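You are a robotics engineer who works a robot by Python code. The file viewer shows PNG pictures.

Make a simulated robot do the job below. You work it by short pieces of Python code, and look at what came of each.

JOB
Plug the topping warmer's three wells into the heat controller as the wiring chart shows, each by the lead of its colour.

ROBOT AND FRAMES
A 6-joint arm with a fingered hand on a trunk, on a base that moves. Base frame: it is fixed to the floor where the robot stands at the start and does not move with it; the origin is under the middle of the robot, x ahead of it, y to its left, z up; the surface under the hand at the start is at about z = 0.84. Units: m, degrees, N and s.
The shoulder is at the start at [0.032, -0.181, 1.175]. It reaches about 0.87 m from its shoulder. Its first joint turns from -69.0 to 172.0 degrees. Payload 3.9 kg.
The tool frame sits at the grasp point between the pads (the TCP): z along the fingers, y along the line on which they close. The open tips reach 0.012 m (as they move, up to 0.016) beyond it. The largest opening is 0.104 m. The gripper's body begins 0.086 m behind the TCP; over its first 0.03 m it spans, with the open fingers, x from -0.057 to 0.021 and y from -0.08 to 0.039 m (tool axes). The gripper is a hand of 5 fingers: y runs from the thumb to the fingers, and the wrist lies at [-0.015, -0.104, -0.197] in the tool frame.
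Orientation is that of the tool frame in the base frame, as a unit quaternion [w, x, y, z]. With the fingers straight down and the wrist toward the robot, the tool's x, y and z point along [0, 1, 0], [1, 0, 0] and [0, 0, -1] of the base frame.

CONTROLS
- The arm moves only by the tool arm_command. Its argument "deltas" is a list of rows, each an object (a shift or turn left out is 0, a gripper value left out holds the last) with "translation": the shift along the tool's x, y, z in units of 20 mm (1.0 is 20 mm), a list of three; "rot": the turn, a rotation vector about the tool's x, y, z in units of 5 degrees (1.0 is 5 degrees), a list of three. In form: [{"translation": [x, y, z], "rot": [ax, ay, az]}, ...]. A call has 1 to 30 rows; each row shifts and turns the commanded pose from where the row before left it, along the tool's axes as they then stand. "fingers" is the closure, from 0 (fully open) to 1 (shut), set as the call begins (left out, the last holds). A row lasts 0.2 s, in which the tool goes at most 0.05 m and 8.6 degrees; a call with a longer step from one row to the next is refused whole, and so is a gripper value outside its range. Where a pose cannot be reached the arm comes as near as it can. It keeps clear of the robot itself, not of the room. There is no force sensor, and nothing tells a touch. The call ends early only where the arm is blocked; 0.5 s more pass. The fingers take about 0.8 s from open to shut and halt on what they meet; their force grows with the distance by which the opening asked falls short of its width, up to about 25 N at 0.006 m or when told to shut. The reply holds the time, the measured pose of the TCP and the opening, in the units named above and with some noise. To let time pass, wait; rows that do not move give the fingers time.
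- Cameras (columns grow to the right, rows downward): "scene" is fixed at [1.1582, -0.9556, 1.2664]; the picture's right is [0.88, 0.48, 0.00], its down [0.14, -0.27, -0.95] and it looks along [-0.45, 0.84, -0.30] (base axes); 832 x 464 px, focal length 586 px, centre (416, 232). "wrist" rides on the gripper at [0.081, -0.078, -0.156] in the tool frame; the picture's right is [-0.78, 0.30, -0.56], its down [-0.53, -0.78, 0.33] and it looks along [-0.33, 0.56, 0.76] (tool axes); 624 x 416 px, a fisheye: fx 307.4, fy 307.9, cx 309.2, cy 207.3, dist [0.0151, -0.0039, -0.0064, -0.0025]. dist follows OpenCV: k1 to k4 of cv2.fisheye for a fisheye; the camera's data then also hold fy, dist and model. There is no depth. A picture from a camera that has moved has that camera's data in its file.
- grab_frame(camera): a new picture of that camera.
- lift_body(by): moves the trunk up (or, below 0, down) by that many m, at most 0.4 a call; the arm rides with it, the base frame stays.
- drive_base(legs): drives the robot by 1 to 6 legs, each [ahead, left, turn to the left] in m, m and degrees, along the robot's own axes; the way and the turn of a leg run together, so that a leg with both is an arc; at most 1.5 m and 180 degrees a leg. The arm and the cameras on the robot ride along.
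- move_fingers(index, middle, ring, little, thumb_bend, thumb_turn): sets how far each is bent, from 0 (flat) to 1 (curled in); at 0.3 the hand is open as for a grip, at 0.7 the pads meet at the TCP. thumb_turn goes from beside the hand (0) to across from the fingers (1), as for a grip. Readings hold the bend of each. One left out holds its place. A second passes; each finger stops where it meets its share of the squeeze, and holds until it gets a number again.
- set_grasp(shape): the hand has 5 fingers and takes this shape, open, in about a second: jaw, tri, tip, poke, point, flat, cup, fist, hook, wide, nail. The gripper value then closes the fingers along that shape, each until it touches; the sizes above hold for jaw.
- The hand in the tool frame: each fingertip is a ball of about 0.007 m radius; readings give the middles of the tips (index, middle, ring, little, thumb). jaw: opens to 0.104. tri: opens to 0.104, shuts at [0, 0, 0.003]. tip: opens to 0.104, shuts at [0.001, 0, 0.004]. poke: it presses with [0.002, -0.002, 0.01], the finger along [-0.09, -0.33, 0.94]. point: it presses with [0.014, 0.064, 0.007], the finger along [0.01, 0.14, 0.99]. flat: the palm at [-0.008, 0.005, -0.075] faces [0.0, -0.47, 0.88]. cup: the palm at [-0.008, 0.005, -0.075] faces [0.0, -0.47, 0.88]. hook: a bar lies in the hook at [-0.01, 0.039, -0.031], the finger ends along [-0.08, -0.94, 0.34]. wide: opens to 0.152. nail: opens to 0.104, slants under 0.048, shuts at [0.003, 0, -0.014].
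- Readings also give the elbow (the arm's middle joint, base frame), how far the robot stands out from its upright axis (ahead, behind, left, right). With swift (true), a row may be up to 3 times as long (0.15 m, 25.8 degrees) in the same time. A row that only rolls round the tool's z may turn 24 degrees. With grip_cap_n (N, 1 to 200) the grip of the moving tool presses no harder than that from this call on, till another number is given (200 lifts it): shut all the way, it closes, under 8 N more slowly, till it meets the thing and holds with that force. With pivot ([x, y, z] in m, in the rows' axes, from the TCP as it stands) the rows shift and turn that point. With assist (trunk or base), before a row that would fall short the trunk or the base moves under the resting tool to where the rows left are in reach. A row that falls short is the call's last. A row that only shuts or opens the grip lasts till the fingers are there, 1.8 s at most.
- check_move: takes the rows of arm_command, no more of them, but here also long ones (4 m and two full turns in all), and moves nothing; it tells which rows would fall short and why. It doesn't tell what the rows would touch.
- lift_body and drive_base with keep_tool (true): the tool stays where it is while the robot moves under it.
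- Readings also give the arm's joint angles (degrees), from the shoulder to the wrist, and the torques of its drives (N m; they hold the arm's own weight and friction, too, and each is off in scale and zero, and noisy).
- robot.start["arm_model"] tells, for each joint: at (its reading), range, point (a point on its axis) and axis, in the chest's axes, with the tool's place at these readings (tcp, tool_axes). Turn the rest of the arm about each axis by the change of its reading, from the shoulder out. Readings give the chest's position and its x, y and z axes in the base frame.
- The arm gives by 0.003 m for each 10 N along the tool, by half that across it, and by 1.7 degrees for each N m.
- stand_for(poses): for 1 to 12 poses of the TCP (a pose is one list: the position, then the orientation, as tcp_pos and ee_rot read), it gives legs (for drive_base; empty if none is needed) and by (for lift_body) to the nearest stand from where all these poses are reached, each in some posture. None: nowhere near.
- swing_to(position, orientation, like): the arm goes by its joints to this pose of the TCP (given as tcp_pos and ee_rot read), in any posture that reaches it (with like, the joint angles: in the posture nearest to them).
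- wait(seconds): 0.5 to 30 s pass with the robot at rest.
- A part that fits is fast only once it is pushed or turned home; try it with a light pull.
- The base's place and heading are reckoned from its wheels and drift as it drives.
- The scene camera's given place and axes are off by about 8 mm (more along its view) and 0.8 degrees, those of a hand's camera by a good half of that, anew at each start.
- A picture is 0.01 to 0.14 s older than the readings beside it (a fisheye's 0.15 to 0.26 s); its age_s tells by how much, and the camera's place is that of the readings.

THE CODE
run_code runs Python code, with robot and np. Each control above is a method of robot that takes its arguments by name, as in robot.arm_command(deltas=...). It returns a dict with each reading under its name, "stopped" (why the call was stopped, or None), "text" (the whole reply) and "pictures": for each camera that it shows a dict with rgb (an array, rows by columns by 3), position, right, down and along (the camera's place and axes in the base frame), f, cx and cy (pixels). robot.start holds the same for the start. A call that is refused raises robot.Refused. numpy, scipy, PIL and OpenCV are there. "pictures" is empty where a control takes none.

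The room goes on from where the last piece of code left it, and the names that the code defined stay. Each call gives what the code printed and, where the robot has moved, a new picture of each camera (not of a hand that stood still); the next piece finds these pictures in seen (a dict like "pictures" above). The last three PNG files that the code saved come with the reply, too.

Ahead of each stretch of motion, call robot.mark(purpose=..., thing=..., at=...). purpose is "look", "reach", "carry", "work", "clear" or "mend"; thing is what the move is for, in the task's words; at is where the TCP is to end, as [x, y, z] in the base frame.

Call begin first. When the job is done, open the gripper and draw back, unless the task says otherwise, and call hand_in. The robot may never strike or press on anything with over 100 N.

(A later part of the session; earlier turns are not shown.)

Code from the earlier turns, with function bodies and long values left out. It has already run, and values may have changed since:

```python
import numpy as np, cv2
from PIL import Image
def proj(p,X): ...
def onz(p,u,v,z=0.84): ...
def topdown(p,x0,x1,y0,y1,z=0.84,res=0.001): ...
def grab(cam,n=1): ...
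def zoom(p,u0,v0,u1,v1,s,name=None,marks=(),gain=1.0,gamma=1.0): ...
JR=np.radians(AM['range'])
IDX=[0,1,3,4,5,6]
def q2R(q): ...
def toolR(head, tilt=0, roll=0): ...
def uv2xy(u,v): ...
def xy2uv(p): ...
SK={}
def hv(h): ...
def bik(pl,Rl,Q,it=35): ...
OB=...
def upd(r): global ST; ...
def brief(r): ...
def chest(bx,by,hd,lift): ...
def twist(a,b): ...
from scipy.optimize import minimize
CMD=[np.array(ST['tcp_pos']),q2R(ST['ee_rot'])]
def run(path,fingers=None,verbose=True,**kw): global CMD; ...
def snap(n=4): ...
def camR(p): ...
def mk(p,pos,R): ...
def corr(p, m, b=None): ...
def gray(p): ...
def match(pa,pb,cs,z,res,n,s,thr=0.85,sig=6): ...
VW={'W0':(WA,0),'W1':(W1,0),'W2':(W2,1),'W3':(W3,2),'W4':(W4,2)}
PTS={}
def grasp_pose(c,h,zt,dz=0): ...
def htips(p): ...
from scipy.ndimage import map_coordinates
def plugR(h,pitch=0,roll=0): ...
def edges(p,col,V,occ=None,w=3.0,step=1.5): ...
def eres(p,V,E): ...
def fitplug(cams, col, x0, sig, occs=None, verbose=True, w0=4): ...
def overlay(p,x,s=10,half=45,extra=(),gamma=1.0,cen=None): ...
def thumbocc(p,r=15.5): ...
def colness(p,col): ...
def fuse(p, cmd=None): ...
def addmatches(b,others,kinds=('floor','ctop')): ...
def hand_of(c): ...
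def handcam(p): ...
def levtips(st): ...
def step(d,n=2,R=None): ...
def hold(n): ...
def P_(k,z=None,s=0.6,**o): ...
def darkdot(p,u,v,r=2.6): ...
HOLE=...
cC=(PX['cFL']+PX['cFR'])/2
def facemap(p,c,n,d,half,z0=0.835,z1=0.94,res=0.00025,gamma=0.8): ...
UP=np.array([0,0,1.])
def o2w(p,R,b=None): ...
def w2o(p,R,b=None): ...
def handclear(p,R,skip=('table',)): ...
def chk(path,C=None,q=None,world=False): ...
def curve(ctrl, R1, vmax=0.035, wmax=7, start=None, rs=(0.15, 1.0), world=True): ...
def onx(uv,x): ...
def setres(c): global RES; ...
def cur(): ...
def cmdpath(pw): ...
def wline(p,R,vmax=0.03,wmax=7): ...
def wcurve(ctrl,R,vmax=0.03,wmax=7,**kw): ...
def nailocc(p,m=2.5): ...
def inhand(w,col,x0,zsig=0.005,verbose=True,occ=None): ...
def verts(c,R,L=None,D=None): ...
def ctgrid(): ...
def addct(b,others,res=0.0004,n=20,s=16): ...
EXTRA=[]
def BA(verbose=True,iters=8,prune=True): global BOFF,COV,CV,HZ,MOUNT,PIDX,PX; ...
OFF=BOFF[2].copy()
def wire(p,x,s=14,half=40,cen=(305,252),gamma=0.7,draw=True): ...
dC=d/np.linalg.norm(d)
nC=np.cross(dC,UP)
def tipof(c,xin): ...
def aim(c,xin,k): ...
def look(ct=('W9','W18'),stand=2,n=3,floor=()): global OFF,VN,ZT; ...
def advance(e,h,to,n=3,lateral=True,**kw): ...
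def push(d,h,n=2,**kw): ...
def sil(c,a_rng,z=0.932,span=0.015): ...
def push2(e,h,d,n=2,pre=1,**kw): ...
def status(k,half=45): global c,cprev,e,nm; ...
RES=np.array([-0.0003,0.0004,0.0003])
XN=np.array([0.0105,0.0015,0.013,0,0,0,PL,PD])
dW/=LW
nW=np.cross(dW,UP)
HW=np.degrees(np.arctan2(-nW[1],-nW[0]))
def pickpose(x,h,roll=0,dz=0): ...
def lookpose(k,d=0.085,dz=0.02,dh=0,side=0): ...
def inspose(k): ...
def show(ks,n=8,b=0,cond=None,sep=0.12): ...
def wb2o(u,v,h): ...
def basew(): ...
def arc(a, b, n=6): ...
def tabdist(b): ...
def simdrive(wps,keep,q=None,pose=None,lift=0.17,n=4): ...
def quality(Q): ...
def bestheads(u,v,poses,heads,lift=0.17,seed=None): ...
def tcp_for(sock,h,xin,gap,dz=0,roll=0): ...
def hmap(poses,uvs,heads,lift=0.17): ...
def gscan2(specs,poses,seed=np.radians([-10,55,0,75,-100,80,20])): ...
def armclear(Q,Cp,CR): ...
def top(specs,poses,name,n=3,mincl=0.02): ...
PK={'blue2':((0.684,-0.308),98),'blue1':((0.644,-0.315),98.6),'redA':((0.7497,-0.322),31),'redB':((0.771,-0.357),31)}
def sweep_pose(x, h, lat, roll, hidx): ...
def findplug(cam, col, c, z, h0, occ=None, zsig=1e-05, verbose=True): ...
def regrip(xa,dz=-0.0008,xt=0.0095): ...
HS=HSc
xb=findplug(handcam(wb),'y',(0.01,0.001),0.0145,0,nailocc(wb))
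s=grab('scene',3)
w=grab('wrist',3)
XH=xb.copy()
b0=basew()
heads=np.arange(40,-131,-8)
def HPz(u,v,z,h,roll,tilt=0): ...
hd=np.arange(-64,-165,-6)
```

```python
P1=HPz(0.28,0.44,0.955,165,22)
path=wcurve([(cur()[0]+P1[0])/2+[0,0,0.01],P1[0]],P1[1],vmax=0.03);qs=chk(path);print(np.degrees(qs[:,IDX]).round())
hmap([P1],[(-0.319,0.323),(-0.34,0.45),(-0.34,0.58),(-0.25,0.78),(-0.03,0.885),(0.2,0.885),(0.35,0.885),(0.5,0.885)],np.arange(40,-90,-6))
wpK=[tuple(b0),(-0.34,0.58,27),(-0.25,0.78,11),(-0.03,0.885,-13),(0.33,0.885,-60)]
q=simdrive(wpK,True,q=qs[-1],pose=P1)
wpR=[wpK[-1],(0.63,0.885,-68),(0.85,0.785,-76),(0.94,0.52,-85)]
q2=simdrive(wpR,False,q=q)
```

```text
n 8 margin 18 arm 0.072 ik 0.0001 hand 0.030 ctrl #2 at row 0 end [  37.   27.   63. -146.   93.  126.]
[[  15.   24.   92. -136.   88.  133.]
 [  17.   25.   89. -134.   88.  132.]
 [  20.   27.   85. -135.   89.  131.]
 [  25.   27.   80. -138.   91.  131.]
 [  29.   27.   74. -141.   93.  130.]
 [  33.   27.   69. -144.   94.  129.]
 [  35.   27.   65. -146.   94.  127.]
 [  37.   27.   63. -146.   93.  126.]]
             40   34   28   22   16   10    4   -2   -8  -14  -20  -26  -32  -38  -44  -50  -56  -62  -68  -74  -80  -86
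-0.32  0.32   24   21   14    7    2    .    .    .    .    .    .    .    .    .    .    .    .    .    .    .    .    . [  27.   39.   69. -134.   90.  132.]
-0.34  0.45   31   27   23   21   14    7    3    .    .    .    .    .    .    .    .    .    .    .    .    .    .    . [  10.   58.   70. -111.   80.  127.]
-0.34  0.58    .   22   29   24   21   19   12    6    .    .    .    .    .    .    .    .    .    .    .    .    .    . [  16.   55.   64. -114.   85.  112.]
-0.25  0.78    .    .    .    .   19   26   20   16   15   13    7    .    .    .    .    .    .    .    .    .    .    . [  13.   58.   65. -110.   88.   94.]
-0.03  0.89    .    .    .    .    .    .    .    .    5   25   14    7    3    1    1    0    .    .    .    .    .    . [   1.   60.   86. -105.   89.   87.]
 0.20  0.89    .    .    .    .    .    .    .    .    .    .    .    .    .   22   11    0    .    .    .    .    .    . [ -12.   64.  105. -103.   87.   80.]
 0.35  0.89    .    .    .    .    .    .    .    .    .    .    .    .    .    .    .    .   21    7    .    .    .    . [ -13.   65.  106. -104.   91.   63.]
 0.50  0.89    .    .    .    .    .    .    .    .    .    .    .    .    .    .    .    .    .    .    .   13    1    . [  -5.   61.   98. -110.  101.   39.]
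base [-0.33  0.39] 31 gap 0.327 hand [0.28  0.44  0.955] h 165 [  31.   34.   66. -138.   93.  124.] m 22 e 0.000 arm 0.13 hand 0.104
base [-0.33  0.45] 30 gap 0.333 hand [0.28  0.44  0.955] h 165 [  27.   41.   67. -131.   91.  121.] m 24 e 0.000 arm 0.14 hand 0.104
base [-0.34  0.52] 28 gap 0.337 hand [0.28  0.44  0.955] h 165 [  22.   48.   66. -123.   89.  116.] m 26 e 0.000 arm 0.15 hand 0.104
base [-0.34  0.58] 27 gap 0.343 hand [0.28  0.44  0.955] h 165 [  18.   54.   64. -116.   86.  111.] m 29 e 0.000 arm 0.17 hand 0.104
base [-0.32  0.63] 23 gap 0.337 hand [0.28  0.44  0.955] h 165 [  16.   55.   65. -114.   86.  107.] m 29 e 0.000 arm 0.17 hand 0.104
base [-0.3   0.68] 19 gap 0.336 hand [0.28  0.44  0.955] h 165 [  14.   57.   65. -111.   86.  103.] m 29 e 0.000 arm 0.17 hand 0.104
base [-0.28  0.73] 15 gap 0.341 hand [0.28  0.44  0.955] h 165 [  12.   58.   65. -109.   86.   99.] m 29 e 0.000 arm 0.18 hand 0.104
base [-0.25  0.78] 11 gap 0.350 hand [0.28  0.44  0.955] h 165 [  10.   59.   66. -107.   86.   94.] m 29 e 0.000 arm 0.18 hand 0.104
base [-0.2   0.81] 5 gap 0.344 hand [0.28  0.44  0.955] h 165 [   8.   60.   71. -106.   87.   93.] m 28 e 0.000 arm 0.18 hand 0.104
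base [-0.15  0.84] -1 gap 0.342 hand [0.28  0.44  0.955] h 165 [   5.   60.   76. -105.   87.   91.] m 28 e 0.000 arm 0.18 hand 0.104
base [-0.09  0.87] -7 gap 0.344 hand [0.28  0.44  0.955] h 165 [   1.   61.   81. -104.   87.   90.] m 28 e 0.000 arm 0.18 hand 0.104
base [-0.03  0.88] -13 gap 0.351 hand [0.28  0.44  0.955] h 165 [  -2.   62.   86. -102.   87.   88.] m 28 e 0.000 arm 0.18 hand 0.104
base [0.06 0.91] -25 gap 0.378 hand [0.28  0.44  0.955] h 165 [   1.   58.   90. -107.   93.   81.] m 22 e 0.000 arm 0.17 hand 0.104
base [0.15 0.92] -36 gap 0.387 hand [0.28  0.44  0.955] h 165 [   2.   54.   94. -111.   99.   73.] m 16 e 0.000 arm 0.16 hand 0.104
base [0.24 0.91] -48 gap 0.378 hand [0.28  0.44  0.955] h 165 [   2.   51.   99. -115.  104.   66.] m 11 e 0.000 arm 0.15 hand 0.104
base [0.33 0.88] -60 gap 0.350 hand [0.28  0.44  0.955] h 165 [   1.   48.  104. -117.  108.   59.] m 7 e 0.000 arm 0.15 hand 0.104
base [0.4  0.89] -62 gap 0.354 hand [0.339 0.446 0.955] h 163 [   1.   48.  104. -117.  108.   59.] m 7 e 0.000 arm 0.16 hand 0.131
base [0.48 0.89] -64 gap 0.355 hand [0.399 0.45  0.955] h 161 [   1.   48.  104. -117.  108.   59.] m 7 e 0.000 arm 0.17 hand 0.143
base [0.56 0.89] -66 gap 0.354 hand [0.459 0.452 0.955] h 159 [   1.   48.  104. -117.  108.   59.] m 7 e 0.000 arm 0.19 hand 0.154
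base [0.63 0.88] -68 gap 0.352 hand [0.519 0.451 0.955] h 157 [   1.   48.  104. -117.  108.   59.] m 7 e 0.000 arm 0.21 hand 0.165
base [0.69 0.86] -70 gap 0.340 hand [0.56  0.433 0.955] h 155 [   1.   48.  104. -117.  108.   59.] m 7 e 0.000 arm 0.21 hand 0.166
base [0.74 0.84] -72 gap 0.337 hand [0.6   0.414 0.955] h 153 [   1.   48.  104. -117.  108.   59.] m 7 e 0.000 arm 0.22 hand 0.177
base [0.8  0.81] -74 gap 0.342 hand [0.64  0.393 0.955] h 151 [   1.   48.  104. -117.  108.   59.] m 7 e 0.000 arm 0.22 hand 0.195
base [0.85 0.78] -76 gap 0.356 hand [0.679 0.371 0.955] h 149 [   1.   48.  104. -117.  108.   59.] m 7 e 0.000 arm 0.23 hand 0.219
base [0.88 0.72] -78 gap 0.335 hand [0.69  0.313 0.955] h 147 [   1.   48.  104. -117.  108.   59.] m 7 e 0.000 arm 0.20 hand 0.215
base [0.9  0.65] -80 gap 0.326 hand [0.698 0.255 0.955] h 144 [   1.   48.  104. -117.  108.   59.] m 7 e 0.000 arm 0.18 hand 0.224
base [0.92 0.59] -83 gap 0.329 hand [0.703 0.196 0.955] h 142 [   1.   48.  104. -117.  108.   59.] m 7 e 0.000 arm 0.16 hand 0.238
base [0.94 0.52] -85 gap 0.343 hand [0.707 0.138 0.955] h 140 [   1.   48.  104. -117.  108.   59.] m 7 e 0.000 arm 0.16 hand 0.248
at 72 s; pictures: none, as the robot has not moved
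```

```python
def keepcost(wps,pose,q,n=5,lift=0.17):
    Bs=[B for a,b in zip(wps[:-1],wps[1:]) for B in arc(a,b,n)]
    Cs=[chest(*B,lift) for B in Bs]
    pl=np.array([C[1].T@(pose[0]-C[0]) for C in Cs]);Rl=np.array([C[1].T@pose[1] for C in Cs])
    Q,e=bik(pl,Rl,np.tile(np.radians([0,58,0,85,-110,88,70]),(len(Bs),1)),14)
    m=np.where(e<3e-4,quality(Q),-50*1-e*500);g=np.array([tabdist(B) for B in Bs])
    return m,g,Q
def build(x):
    pose=HPz(x[0],x[1],0.96,165,25)
    wps=[tuple(b0),(-0.345,0.58,x[2]),(-0.25,0.785,x[3]),(-0.03,0.89,x[4]),(0.2,0.91,x[5]),(0.42,0.91,x[6]),(0.63,0.89,x[7])]
    return pose,wps
def cst(x):
    pose,wps=build(x);m,g,Q=keepcost(wps,pose,None)
    return np.log(np.exp(-m/3).sum())*3+0.002*(np.diff(np.r_[32,x[2:]],2)**2).sum()+((x[0]-0.29)/0.02)**2*0.5+((x[1]-0.41)/0.02)**2*0.5
s=minimize(cst,[0.29,0.41,26,10,-12,-36,-60,-80],method='Powell',options=dict(xtol=0.01,ftol=1e-3,maxfev=1200));print(s.x,s.fun)
P1,wpK=build(np.r_[np.round(s.x[:2],3),np.round(s.x[2:])])
path=wcurve([(cur()[0]+P1[0])/2+[0,0.01,0.01],P1[0]],P1[1],vmax=0.03);qs=chk(path)
q=simdrive(wpK,True,q=qs[-1],pose=P1,n=2)
wpR=[wpK[-1],(0.86,0.785,wpK[-1][2]-2),(0.945,0.52,-86)]
q2=simdrive(wpR,False,q=q)
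```

```text
[  0.2961   0.4123  28.4832  12.2561 -11.6036 -36.9553 -60.6201 -78.8857] -13.068388252314875
n 9 margin 17 arm 0.072 ik 0.0001 hand 0.029 ctrl #2 at row 0 end [  38.   30.   60. -147.   95.  124.]
base [-0.33  0.45] 30 gap 0.334 hand [0.296 0.412 0.96 ] h 165 [  28.   44.   63. -131.   92.  118.] m 23 e 0.000 arm 0.15 hand 0.110
base [-0.34  0.58] 28 gap 0.348 hand [0.296 0.412 0.96 ] h 165 [  21.   55.   58. -118.   87.  107.] m 28 e 0.000 arm 0.18 hand 0.110
base [-0.3   0.69] 20 gap 0.340 hand [0.296 0.412 0.96 ] h 165 [  17.   58.   59. -114.   87.   99.] m 28 e 0.000 arm 0.18 hand 0.110
base [-0.25  0.78] 12 gap 0.354 hand [0.296 0.412 0.96 ] h 165 [  13.   61.   59. -110.   87.   90.] m 28 e 0.000 arm 0.19 hand 0.110
base [-0.15  0.85] 0 gap 0.346 hand [0.296 0.412 0.96 ] h 165 [   7.   61.   70. -107.   88.   87.] m 27 e 0.000 arm 0.19 hand 0.110
base [-0.03  0.89] -12 gap 0.356 hand [0.296 0.412 0.96 ] h 165 [   1.   63.   81. -105.   88.   84.] m 27 e 0.000 arm 0.19 hand 0.110
base [0.08 0.91] -24 gap 0.378 hand [0.296 0.412 0.96 ] h 165 [  -2.   63.   89. -105.   90.   79.] m 25 e 0.000 arm 0.19 hand 0.110
base [0.2  0.91] -37 gap 0.375 hand [0.296 0.412 0.96 ] h 165 [  -6.   64.   97. -105.   90.   74.] m 25 e 0.000 arm 0.19 hand 0.110
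base [0.31 0.92] -49 gap 0.387 hand [0.296 0.412 0.96 ] h 165 [  -7.   64.   97. -106.   92.   62.] m 23 e 0.000 arm 0.20 hand 0.110
base [0.42 0.91] -61 gap 0.375 hand [0.296 0.412 0.96 ] h 165 [  -7.   65.   97. -106.   94.   51.] m 21 e 0.000 arm 0.20 hand 0.110
base [0.53 0.91] -70 gap 0.373 hand [0.296 0.412 0.96 ] h 165 [  -7.   68.   91. -105.   93.   36.] m 22 e 0.000 arm 0.21 hand 0.110
base [0.63 0.89] -79 gap 0.357 hand [0.296 0.412 0.96 ] h 165 [  -4.   68.   84. -107.   95.   21.] m 20 e 0.000 arm 0.21 hand 0.110
base [0.69 0.86] -80 gap 0.342 hand [0.35  0.389 0.96 ] h 164 [  -4.   68.   84. -107.   95.   21.] m 20 e 0.000 arm 0.20 hand 0.091
base [0.75 0.84] -80 gap 0.338 hand [0.403 0.366 0.96 ] h 164 [  -4.   68.   84. -107.   95.   21.] m 20 e 0.000 arm 0.19 hand 0.081
base [0.8  0.81] -80 gap 0.345 hand [0.456 0.343 0.96 ] h 163 [  -4.   68.   84. -107.   95.   21.] m 20 e 0.000 arm 0.18 hand 0.070
base [0.86 0.78] -81 gap 0.363 hand [0.51  0.319 0.96 ] h 163 [  -4.   68.   84. -107.   95.   21.] m 20 e 0.000 arm 0.19 hand 0.069
base [0.88 0.72] -82 gap 0.341 hand [0.523 0.261 0.96 ] h 162 [  -4.   68.   84. -107.   95.   21.] m 20 e 0.000 arm 0.18 hand 0.061
base [0.91 0.65] -84 gap 0.330 hand [0.535 0.203 0.96 ] h 160 [  -4.   68.   84. -107.   95.   21.] m 20 e 0.000 arm 0.19 hand 0.078
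base [0.93 0.59] -85 gap 0.333 hand [0.546 0.145 0.96 ] h 159 [  -4.   68.   84. -107.   95.   21.] m 20 e 0.000 arm 0.20 hand 0.097
base [0.94 0.52] -86 gap 0.348 hand [0.555 0.086 0.96 ] h 158 [  -4.   68.   84. -107.   95.   21.] m 20 e 0.000 arm 0.20 hand 0.116
at 72 s; pictures: none, as the robot has not moved
```

```python
fin=tcp_for(SK['butter'],HW,XH,-0.011,0,27)
robot.mark(purpose='carry',thing='yellow lead to the BUTTER socket',at=fin[0].round(3).tolist())
r=run(path,fingers=1,grip_cap_n=5)
WA1,SA1=snap(2);WA1['cmd']=[CMD[0].copy(),CMD[1].copy()]
pts=[list(ST['robot x, y, heading'])]+[wb2o(*w) for w in wpK[1:]]
legs=[twist(a,b) for a,b in zip(pts[:-1],pts[1:])];print(np.round(legs,3))
r=upd(robot.drive_base(legs=legs,keep_tool=True));brief(r);print(r['text'][:300]);print(basew(),xy2uv(o2w(np.array(r['tcp_pos']),np.eye(3))[0]))
print('tcp drift',np.array(r['tcp_pos'])-CMD[0])
CMD=[np.array(r['tcp_pos']),q2R(r['ee_rot'])]
```

```text
t 74.5 stop None tcp [0.7775 0.2515 0.9611] err mm [-1.1  0.8  0.9] rot err [-0.33 -0.27  0.25] open 0.0092
   joints [37.2, 30.0, 0.0, 62.6, -146.4, 95.5, 124.8] tq [15.62, 7.04, 0.77, 6.74, 1.1, -0.16, 0.08]
[[  0.152   0.21   -4.188]
 [  0.189   0.126 -16.   ]
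 [  0.238   0.059 -24.   ]
 [  0.221   0.072 -25.   ]
 [  0.176   0.135 -24.   ]
 [  0.127   0.169 -18.   ]]
t 104.0 stopped None tcp [0.7845, 0.247, 0.9621] q [-0.022, 0.108, 0.97, -0.215] open 0.0101
 joints [-10.3, 73.4, 0.0, 87.0, -101.4, 90.0, 22.0] base [1.2007, 0.6518, -77.4] trunk [-0.451, 0.006]
time_s: 104.0
tcp_pos: [0.7845, 0.247, 0.9621]
ee_rot: [-0.022, 0.108, 0.97, -0.215]
opening: 0.0101
shape: nail
bend: [0.74, 1.0, 1.0, 1.0, 0.5, 1.0]
fingertips: [[0.0035, 0.0115, -0.0137], [-0.0077, -0.0022, -0.0572], [-0.0249, -0.005, -0.0631], [-0.0365, -0.0063, -0.0693], [0.0025, -0.0138, -0.01
[  0.6255   0.8915 -76.912 ] [0.3024 0.4091]
tcp drift [ 0.0059 -0.0037  0.0019]
at 104 s; pictures: scene, wrist
```

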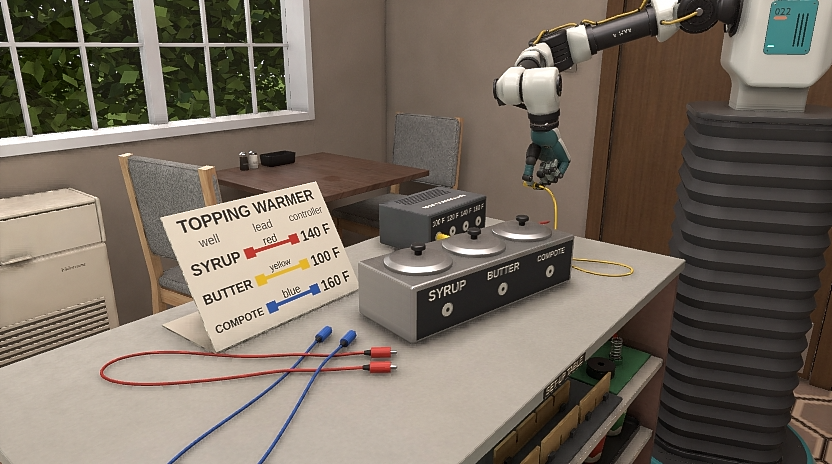

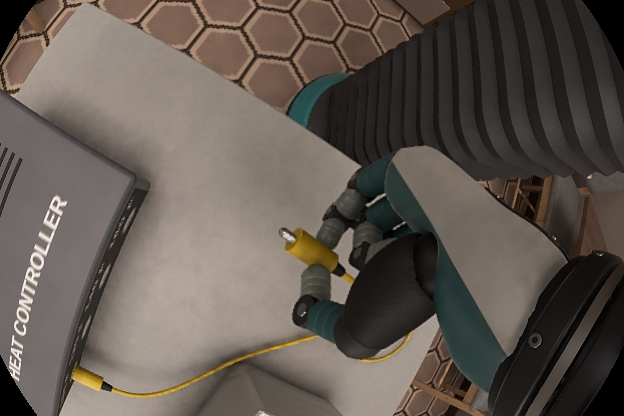

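```python
VW['WA1']=(fuse(WA1,WA1['cmd']),2);addct('WA1',('W9','W18'),res=0.0005,n=20,s=20)
BA(2,iters=5)
WA2,SA2=snap(3)
c0=corr(fuse(WA2),MOUNT,OFF)
a=topdown(CV['WA1'],0.48,0.80,0.05,0.45,HZ[1],0.0005);b=topdown(c0,0.48,0.80,0.05,0.45,HZ[1],0.0005)
Image.fromarray(np.hstack([a,b])).save('a.png')
mm=match(CV['WA1'],c0,ctgrid(),HZ[1],0.0008,14,45,0.8,10);print(mm[:,4:].round(4) if len(mm) else None)
```

```text
W9 WA1 6 [0.0003 0.0001] [0.     0.0001]
W18 WA1 6 [0.0003 0.0001] [0.     0.0001]
it 4 mount deg [0.26 0.7  0.14] mm [1.2 0.2 5.7] sd [0.6 0.6 0.9] heights [0.8408 0.9354] [0.0011 0.0009]
base [[0.0, -0.0, 0.0], [1.3, -0.5, -0.0], [3.3, 9.9, 0.5]]
W28 [-0.03  0.03  0.05] [ 0.5  0.5 -0.7] | WA1 [ 0.01 -0.02 -0.01] [-0.5 -0.2 -0.5] | 
large: {'cFR:W0': 2.9}
None
at 104 s; pictures: a.png
```

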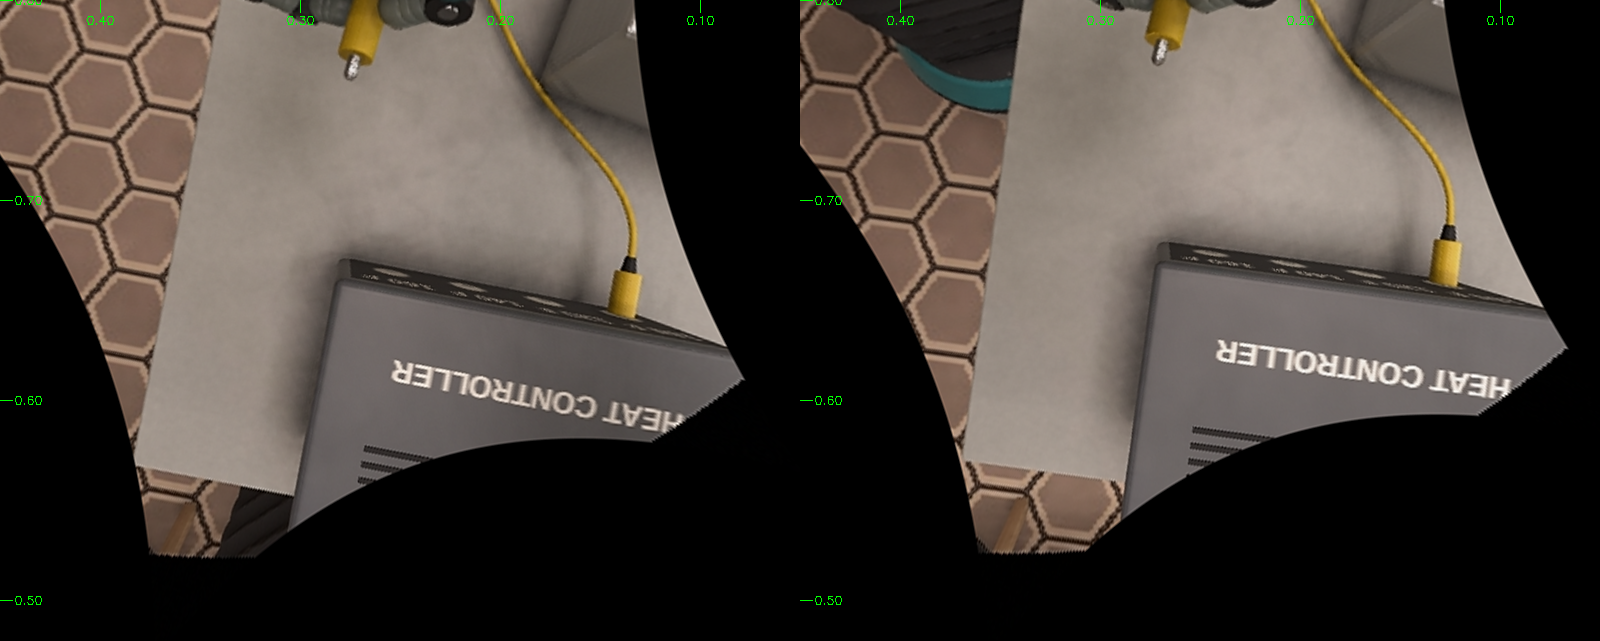

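```python
def tdp(p,c,z,res,n):
    g=(np.arange(-n,n+1))*res;X,Y=np.meshgrid(c[0]+g,c[1]+g);P=np.stack([X,Y,np.full_like(X,z)],-1)
    uv=proj(p,P).astype(np.float32);G=gray(p).astype(np.float32);o=cv2.remap(G,uv[...,0],uv[...,1],cv2.INTER_CUBIC,borderMode=cv2.BORDER_REPLICATE)
    return cv2.GaussianBlur(o,(0,0),0.8)-cv2.GaussianBlur(o,(0,0),8)
def coarse(ref,w,off,c,z,n=40,res=0.0008,s=50,yr=6):
    A=tdp(ref,c,z,res,n);best=None;c=np.r_[c[:2],0]
    for dy in np.radians(np.arange(-yr,yr+0.01,0.25)):
        o=off.copy();o[2]+=dy;o[:2]+=(c-o2w(w2o(c,np.eye(3),off)[0],np.eye(3),o)[0])[:2]
        r=cv2.matchTemplate(tdp(corr(w,MOUNT,o),c,z,res,n+s),A,cv2.TM_CCOEFF_NORMED);i,j=np.unravel_index(r.argmax(),r.shape)
        if best is None or r[i,j]>best[0]: o[:2]-=np.array([j-s,i-s])*res;best=(r[i,j],o)
    print('score %.2f off'%best[0],(best[1]*[1000,1000,57.3]).round(1));return best[1]
o3=coarse(CV['WA1'],fuse(WA2),OFF,cC-0.036*nC+0.03*dC,HZ[1],n=45)
BOFF=np.vstack([BOFF,o3]);OFF=o3.copy()
VW['WA2']=(fuse(WA2),3);addct('WA2',('WA1','W18'),res=0.0005,n=20,s=20);addmatches('WA2',('WA1',),('floor',))
BA(2,iters=6);OFF=BOFF[3].copy();setres(CV['WA2']);print(basew(),xy2uv(cur()[0]))
for hh in(-84,-87):
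    wpR=[tuple(basew()),(0.865,0.79,hh+5),(0.95,0.52,hh)]
    q2=simdrive(wpR,False,n=3)
```

```text
score 0.95 off [-20.4  18.4  -2.8]
WA1 WA2 8 [-0.0003  0.0003] [0.0001 0.0001]
W18 WA2 8 [-0.0004  0.0002] [0.0001 0.0001]
WA1 WA2 floor 29 [0.0044 0.0015] [0.004  0.0035]
it 5 mount deg [0.26 0.71 0.15] mm [1.2 0.2 5.8] sd [0.6 0.6 0.9] heights [0.8408 0.9353] [0.0011 0.0009]
base [[0.0, -0.0, 0.0], [1.3, -0.5, -0.0], [3.3, 9.8, 0.5], [-19.2, 18.5, -2.6]]
WA1 [ 0.07 -0.17  0.  ] [-1.  -0.3 -1. ] | WA2 [-0.04  0.1  -0.  ] [-0.   0.   0.2] | 
large: {'cFR:W0': 2.9}
RES [-0.3  0.5 -0.5] rot [ 0.02  0.03 -0.04]
[  0.6417   0.8749 -80.0402] [0.2925 0.4113]
base [0.72 0.85] -80 gap 0.333 hand [0.372 0.384 0.967] h 165 [ -10.   73.   87. -101.   90.   22.] m 25 e 0.000 arm 0.20 hand 0.094
base [0.79 0.82] -79 gap 0.343 hand [0.449 0.353 0.967] h 165 [ -10.   73.   87. -101.   90.   22.] m 25 e 0.000 arm 0.19 hand 0.081
base [0.87 0.79] -79 gap 0.370 hand [0.527 0.323 0.967] h 166 [ -10.   73.   87. -101.   90.   22.] m 25 e 0.000 arm 0.20 hand 0.086
base [0.9 0.7] -81 gap 0.342 hand [0.544 0.244 0.967] h 164 [ -10.   73.   87. -101.   90.   22.] m 25 e 0.000 arm 0.20 hand 0.083
base [0.92 0.61] -82 gap 0.336 hand [0.559 0.164 0.967] h 162 [ -10.   73.   87. -101.   90.   22.] m 25 e 0.000 arm 0.21 hand 0.107
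base [0.95 0.52] -84 gap 0.353 hand [0.572 0.084 0.967] h 161 [ -10.   73.   87. -101.   90.   22.] m 25 e 0.000 arm 0.22 hand 0.133
base [0.72 0.85] -81 gap 0.335 hand [0.364 0.391 0.967] h 164 [ -10.   73.   87. -101.   90.   22.] m 25 e 0.000 arm 0.21 hand 0.098
base [0.79 0.82] -81 gap 0.344 hand [0.434 0.367 0.967] h 163 [ -10.   73.   87. -101.   90.   22.] m 25 e 0.000 arm 0.20 hand 0.089
base [0.87 0.79] -82 gap 0.370 hand [0.503 0.342 0.967] h 163 [ -10.   73.   87. -101.   90.   22.] m 25 e 0.000 arm 0.20 hand 0.084
base [0.9 0.7] -84 gap 0.342 hand [0.521 0.263 0.967] h 161 [ -10.   73.   87. -101.   90.   22.] m 25 e 0.000 arm 0.19 hand 0.064
base [0.92 0.61] -85 gap 0.336 hand [0.537 0.184 0.967] h 159 [ -10.   73.   87. -101.   90.   22.] m 25 e 0.000 arm 0.20 hand 0.085
base [0.95 0.52] -87 gap 0.353 hand [0.55  0.105 0.967] h 158 [ -10.   73.   87. -101.   90.   22.] m 25 e 0.000 arm 0.21 hand 0.110
at 104 s; pictures: none, as the robot has not moved
```

```python
wpR=[tuple(basew()),(0.865,0.79,-80),(0.95,0.52,-85.5)]
def drive(wps,keep=False):
    global CMD
    pts=[list(ST['robot x, y, heading'])]+[wb2o(*w) for w in wps]
    legs=[twist(a,b) for a,b in zip(pts[:-1],pts[1:])];print(np.round(legs,3).tolist())
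    r=upd(robot.drive_base(legs=legs,keep_tool=True) if keep else robot.drive_base(legs=legs));brief(r)
    if r['stopped']: print(r['text'])
    CMD=[np.array(r['tcp_pos']),q2R(r['ee_rot'])];print('base',basew(),'hand',xy2uv(cur()[0]));return r
r=drive(wpR[1:])
WA3,SA3=snap(4)
Image.fromarray(WA3['rgb']).resize((1248,832),Image.BICUBIC).save('a.png');zoom(SA3,400,150,700,380,4,'b.png');
```

```text
[[0.161, 0.177, 0.04], [0.283, -0.006, -5.5]]
t 108.1 stopped None tcp [1.0025, -0.1055, 0.9643] q [-0.031, 0.152, 0.964, -0.215] open 0.0101
 joints [-10.3, 73.5, 0.0, 87.2, -101.4, 90.0, 22.1] base [1.4494, 0.261, -82.6] trunk [-0.451, 0.006]
base [  0.9477   0.5271 -85.2402] hand [0.5622 0.0966]
at 108 s; pictures: scene, wrist, a.png, b.png
```

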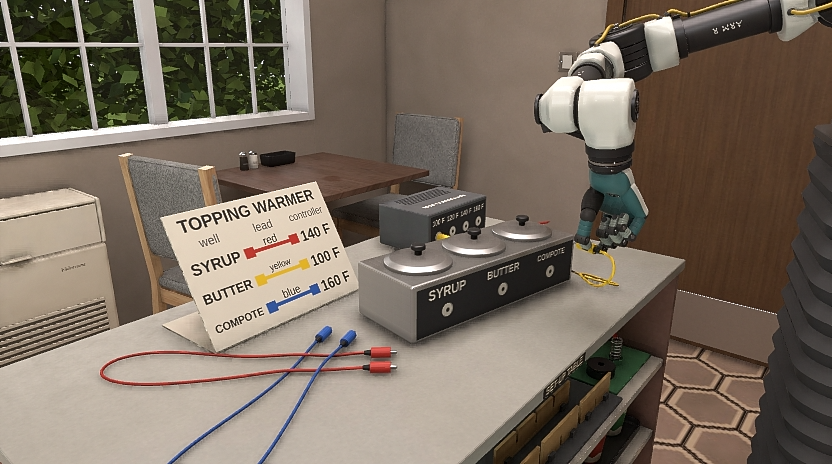

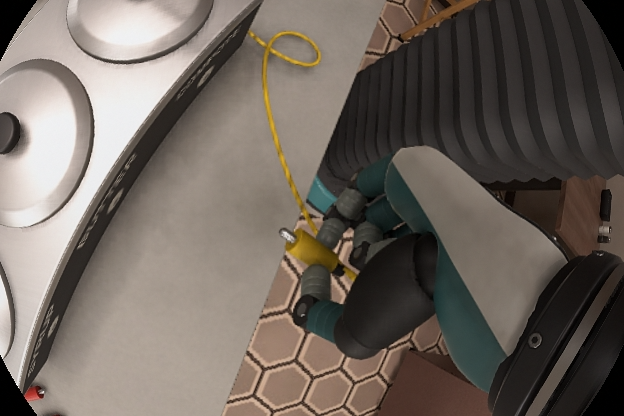

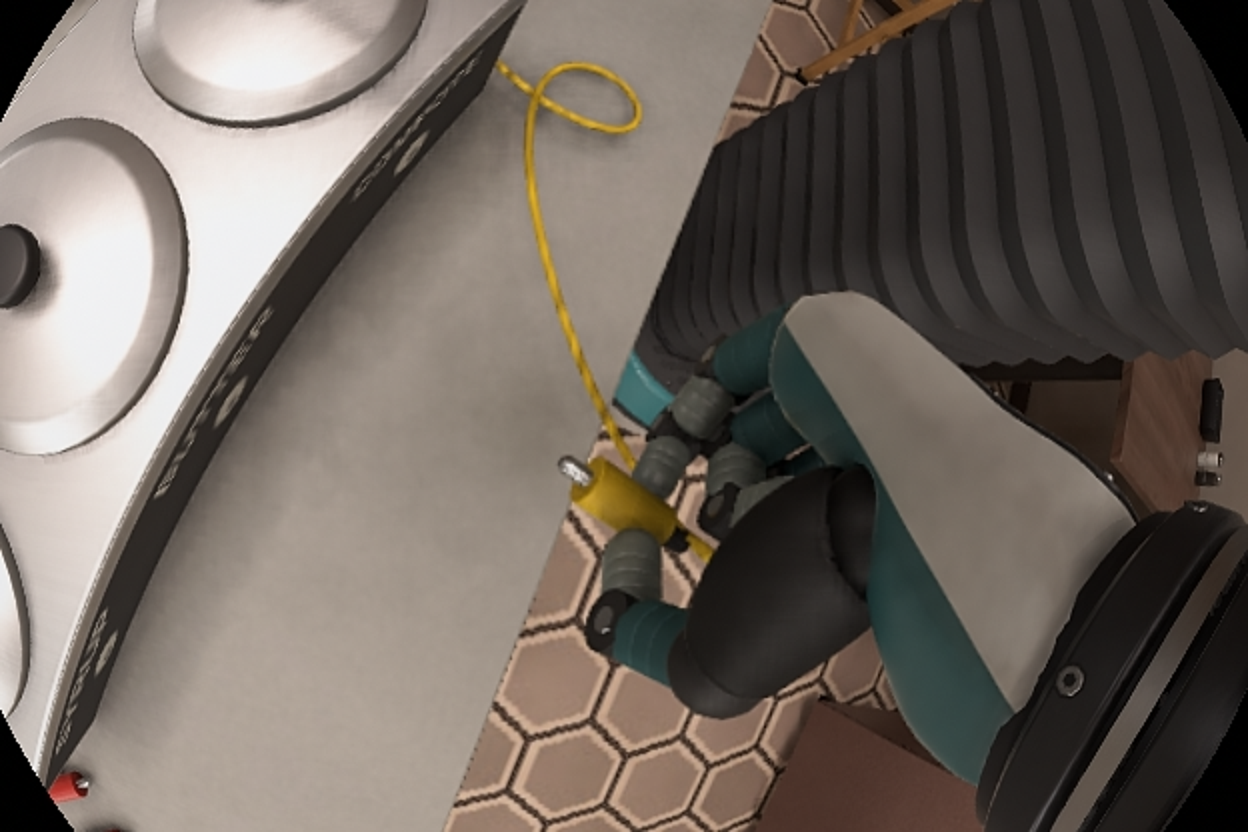

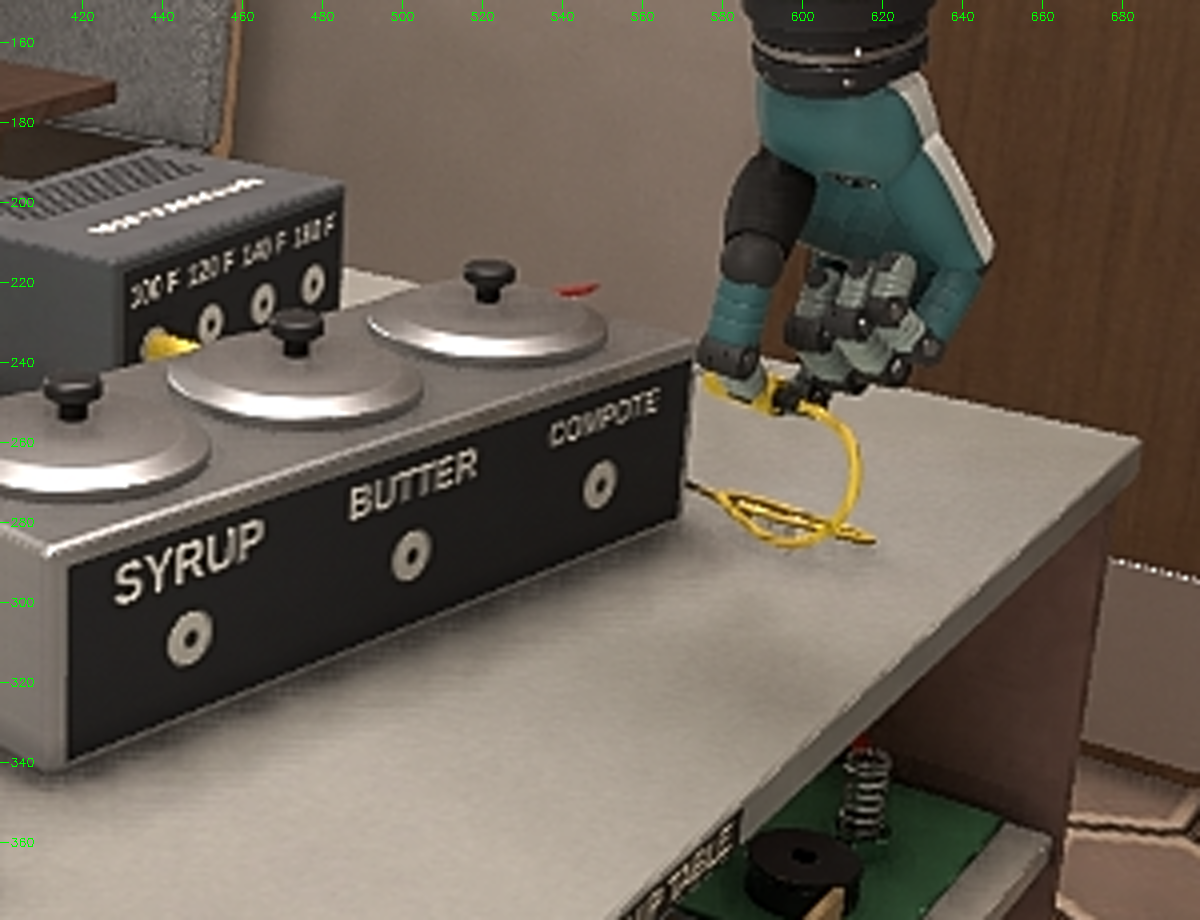

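```python
WA3,SA3=snap(8)
c0=corr(fuse(WA3),MOUNT,OFF)
for k in('syrup','butter','compote'): print(k,proj(c0,SK[k]))
print('k2',proj(c0,PX['k2']),'wFL',proj(c0,PX['wFL']))
Image.fromarray(np.hstack([zoom(WA3,30,300,80,350,10,gamma=0.8),zoom(WA3,90,175,140,225,10,gamma=0.8),zoom(WA3,180,52,230,102,10,gamma=0.8)])).save('a.png')
cW_=SK['butter']
a=facemap(c0,cW_,nW,dW,0.21,res=0.0003);b=facemap(CV['S'] if 0 else mk(SA3,CV['S']['position'],camR(CV['S'])),cW_,nW,dW,0.21,res=0.0003)
Image.fromarray(np.vstack([a,b])).save('b.png');print(nW,dW)
Image.fromarray(topdown(c0,0.68,1.0,-0.3,0.15,HZ[1],0.0004)).save('c.png')
```

```text
syrup [ 56.1519 327.6041]
butter [117.217  203.0333]
compote [206.1519  78.3599]
k2 [  1.4165 138.1223] wFL [260.6139  -6.9149]
[ 0.9325 -0.3611  0.    ] [0.3611 0.9325 0.    ]
at 108 s; pictures: a.png, b.png, c.png
```

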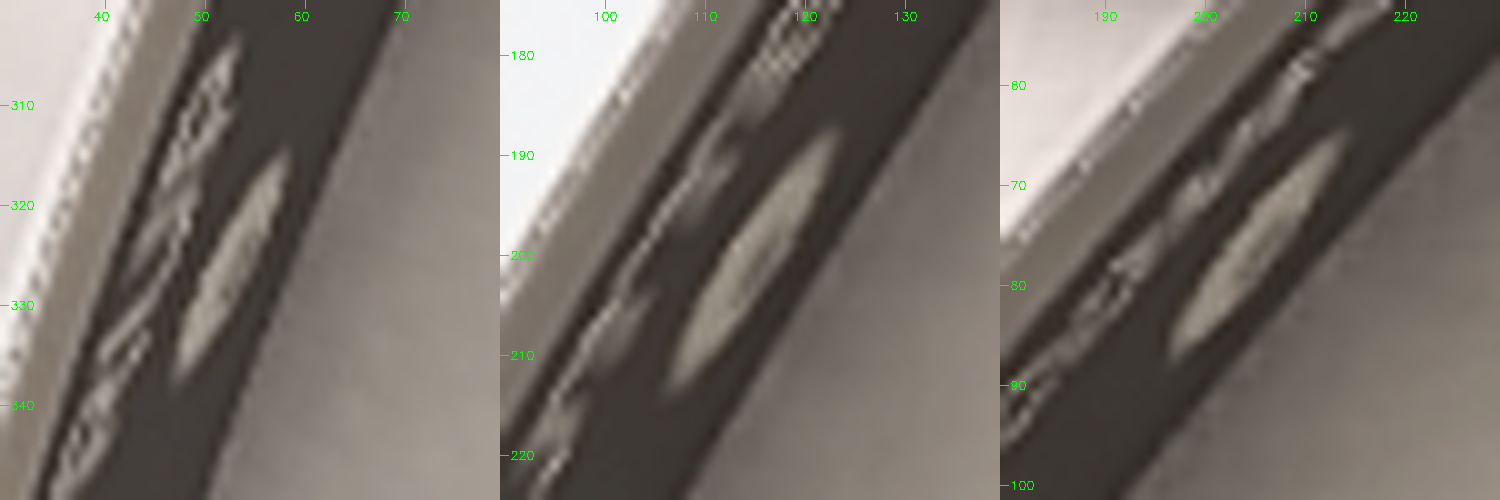

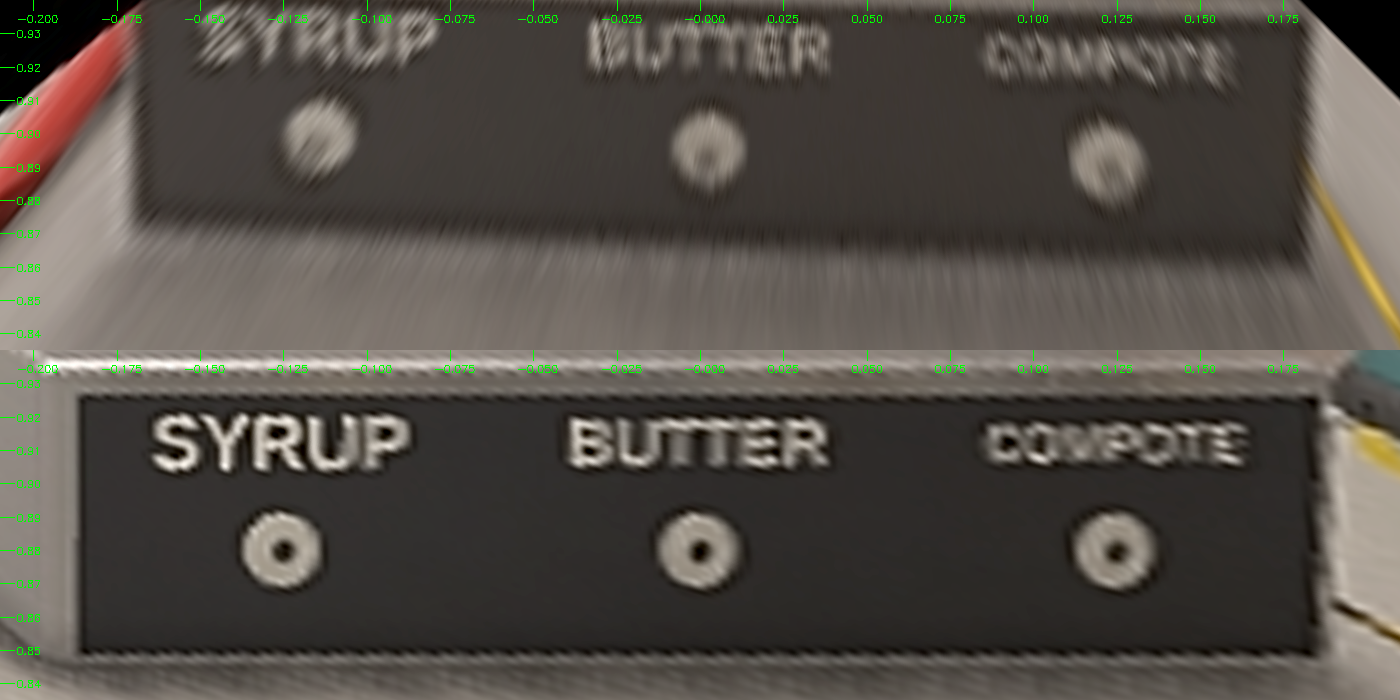

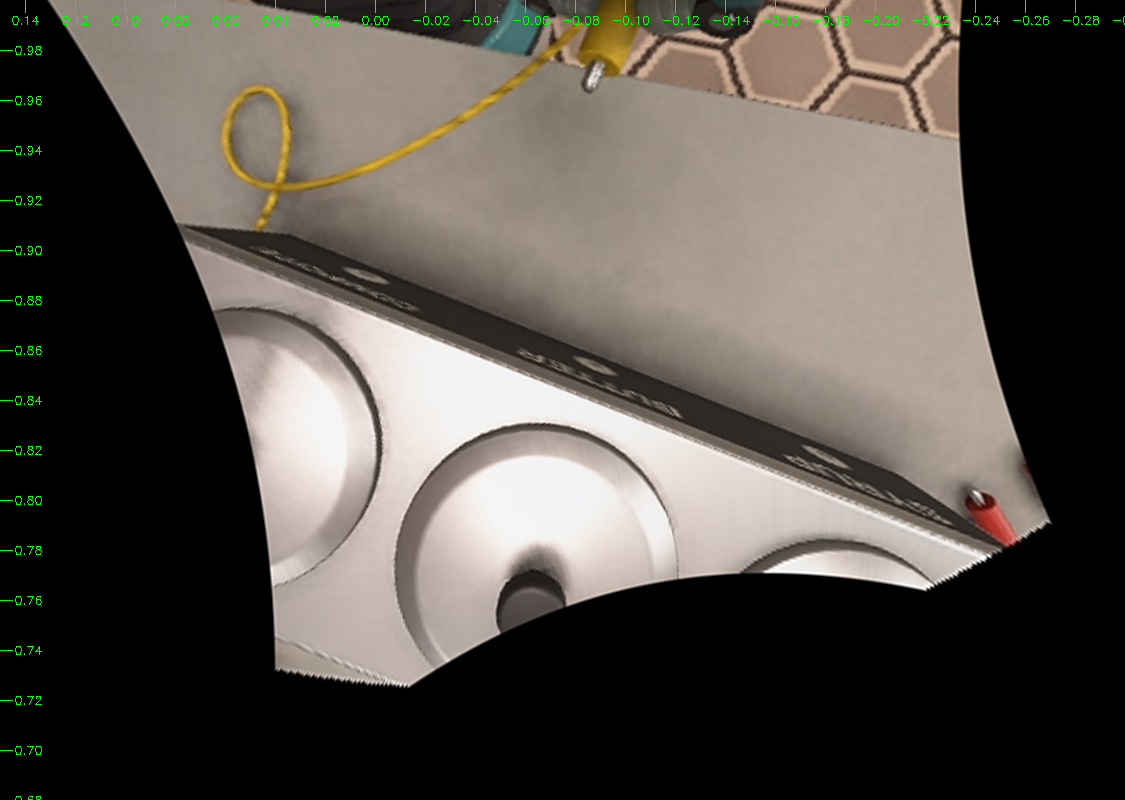

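```python
def ringc(cam,uv,n=None,d=None):
    # centre of a socket's bright ring, near pixel uv; the ring is sampled on the face's plane
    n=nW if n is None else n;d=dW if d is None else d
    G=gray(cam).astype(float);c=onz(cam,uv[0],uv[1],0.8807)
    g=np.arange(-0.019,0.0191,0.0005);A,Z=np.meshgrid(g,g);rr=np.hypot(A,Z)
    for i in range(8):
        p=proj(cam,c+A[...,None]*d+Z[...,None]*UP);v=map_coordinates(G,[p[...,1],p[...,0]],order=3)
        lo=np.median(v[(rr>0.016)&(rr<0.019)]);hi=np.percentile(v[rr<0.011],70);w=np.clip(((v-lo)/(hi-lo)-0.2)/0.6,0,1);w[rr<0.007]=1;w[rr>0.0175]=0
        c=c+d*(w*A).sum()/w.sum()+UP*(w*Z).sum()/w.sum()
    return proj(cam,c)
uvs={k:ringc(c0,u) for k,u in dict(syrup=(52.7,326),butter=(114.7,200.5),compote=(205,76)).items()};print(uvs)
VW['WA3']=(fuse(WA3),4);BOFF=np.vstack([BOFF[:4],OFF])
cS=mk(SA3,CV['S']['position'],camR(CV['S']))
for k in uvs:
    su=darkdot(cS,*HOLE[k]);print(k,su,HOLE[k],ringc(cS,HOLE[k]))
    PTS['h'+k]=dict(z=None,obs=[('S',np.array(HOLE[k]),0.25),('WA3',uvs[k],0.4)]);PX['h'+k]=SK[k].copy()
def wcon(P,h):
    d=P[2]-P[0]
    return np.r_[(P[0]+P[2]-2*P[1])/0.0002,(P[:,2]-h[0]-0.040)/0.0007,d[2]/0.0002]
EXTRA.append((['hsyrup','hbutter','hcompote'],wcon))
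print([e[0] for e in EXTRA])
BA(2,iters=6);OFF=BOFF[4].copy()
for k in uvs: print(k,PX['h'+k],PX['h'+k]-SK[k],proj(CV['WA3'],PX['h'+k])-uvs[k],proj(CV['S'],PX['h'+k])-HOLE[k])
d=PX['hcompote']-PX['hsyrup'];print(np.linalg.norm(d)/2,np.degrees(np.arctan2(d[1],d[0]))+90)
xh=inhand(WA3,'y',XH);Image.fromarray(wire(handcam(WA3),xh,10,45,cen=(315,252))).save('a.png')
Image.fromarray(topdown(CV['WA3'],0.68,0.95,-0.3,0.15,HZ[1],0.0003)).save('c.png')
```

```text
{'syrup': array([ 52.4904, 326.1033]), 'butter': array([114.7362, 200.4419]), 'compote': array([204.9643,  76.1288])}
syrup [447.3172 309.2459] [447.36   309.2489] [446.9497 309.0457]
butter [502.6116 288.5614] [502.6514 288.5541] [502.3118 288.3978]
compote [549.7698 270.9502] [549.8034 270.9532] [549.5039 270.7419]
[['h100', 'h120', 'h140', 'h160'], ['hsyrup', 'hbutter', 'hcompote']]
it 5 mount deg [0.26 0.73 0.16] mm [1.2 0.3 5.9] sd [0.6 0.6 0.9] heights [0.8409 0.9353] [0.0011 0.0009]
base [[0.0, -0.0, 0.0], [1.3, -0.5, -0.0], [3.5, 9.7, 0.5], [-19.1, 18.4, -2.6], [-16.6, 12.8, -2.2]]
WA2 [-0.04  0.11 -0.  ] [-0.   0.   0.3] | WA3 [ 0.03 -0.04 -0.  ] [-0.   0.  -0.8] | 
large: {'cFR:W0': 2.9}
syrup [ 0.8006 -0.2118  0.881 ] [ 0.0015 -0.003   0.0005] [ 0.1624 -0.2888] [-0.0567  0.1256]
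butter [ 0.8455 -0.0951  0.881 ] [ 0.0014 -0.0029  0.0005] [-0.1207  0.2469] [ 0.0084 -0.0188]
compote [0.8905 0.0215 0.8809] [ 0.0012 -0.0028  0.0004] [ 0.0103 -0.0448] [ 0.0576 -0.1896]
0.12502830997887412 158.9211589634765
fit [ 0.0093  0.0008  0.0141 -3.5699  0.0001 -0.      0.0277  0.0146] sd [0.0003 0.0004 0.0006 0.399  0.01   0.01   0.     0.    ] [(65, 0.29)]
at 108 s; pictures: a.png, c.png
```

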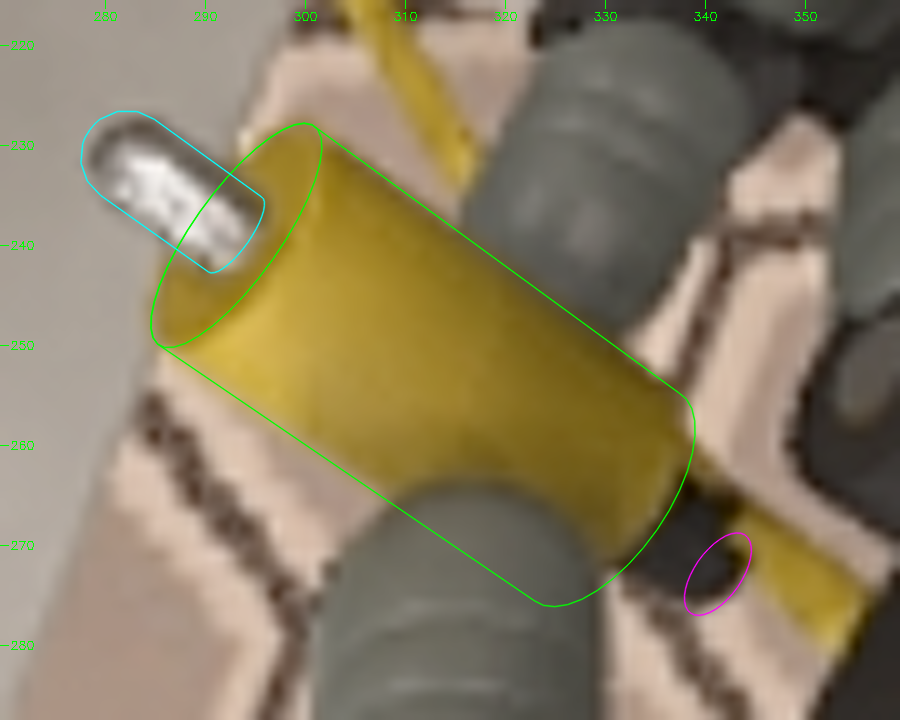

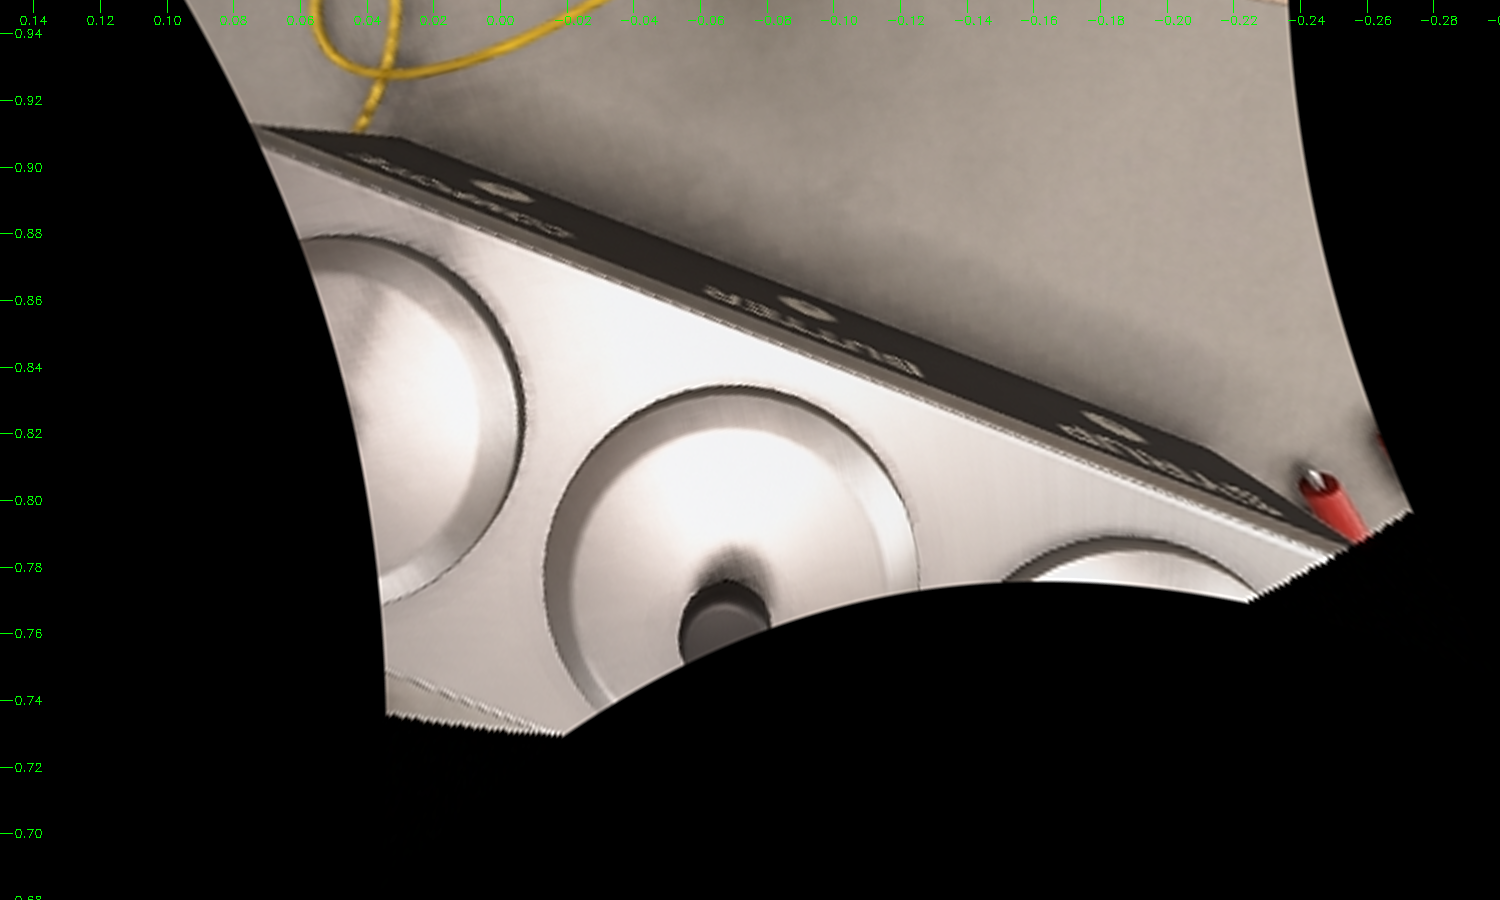

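```python
for k in uvs: SK[k]=PX['h'+k].copy()
HW=158.92;XH=xh.copy();setres(CV['WA3'])
wc=SK['butter']-0.0712*nW
for k,o in (('warmer',0),('lid0',-0.125),('knob0',-0.125),('lid1',0),('knob1',0),('lid2',0.125),('knob2',0.125)):
    OB[k]=(np.r_[(wc+o*dW)[:2],OB[k][0][2]],OB[k][1],OB[k][2])
ROLL=27
pA,RA_=tcp_for(SK['butter'],HW,XH,0.008,0,ROLL)
path=wcurve([pA-0.07*hv(HW)+0.02*UP,pA-0.03*hv(HW),pA],RA_,vmax=0.028,rs=(0,0.7));qs=chk(path)
r=run(path,fingers=1,grip_cap_n=5)
WB1,SB1=snap(6);c1=corr(fuse(WB1,CMD),MOUNT,OFF);e=aim(c1,XH,'butter')
Image.fromarray(WB1['rgb']).resize((1248,832),Image.BICUBIC).save('a.png');zoom(SB1,480,255,560,320,14,'b.png');
```

```text
RES [-0.3  0.4 -1.2] rot [ 0.07 -0.1  -0.01]
n 8 margin 21 arm 0.095 ik 0.0001 hand 0.018 warmer #10 at row 7 end [   2.   59.   58. -121.   86.   -4.]
t 110.0 stop None tcp [ 0.9024 -0.1221  0.8671] err mm [-1.3 -1.9 -1.9] rot err [0.24 0.04 0.03] open 0.0101
   joints [1.5, 59.7, 0.0, 58.7, -120.0, 86.0, -3.8] tq [6.7, 16.06, 0.77, 2.91, 0.63, 0.25, 0.11]
tip: in -7.9 left 1.2 up -0.6 mm; yaw 0.0 pitch 0.1
at 110 s; pictures: scene, wrist, a.png, b.png
```

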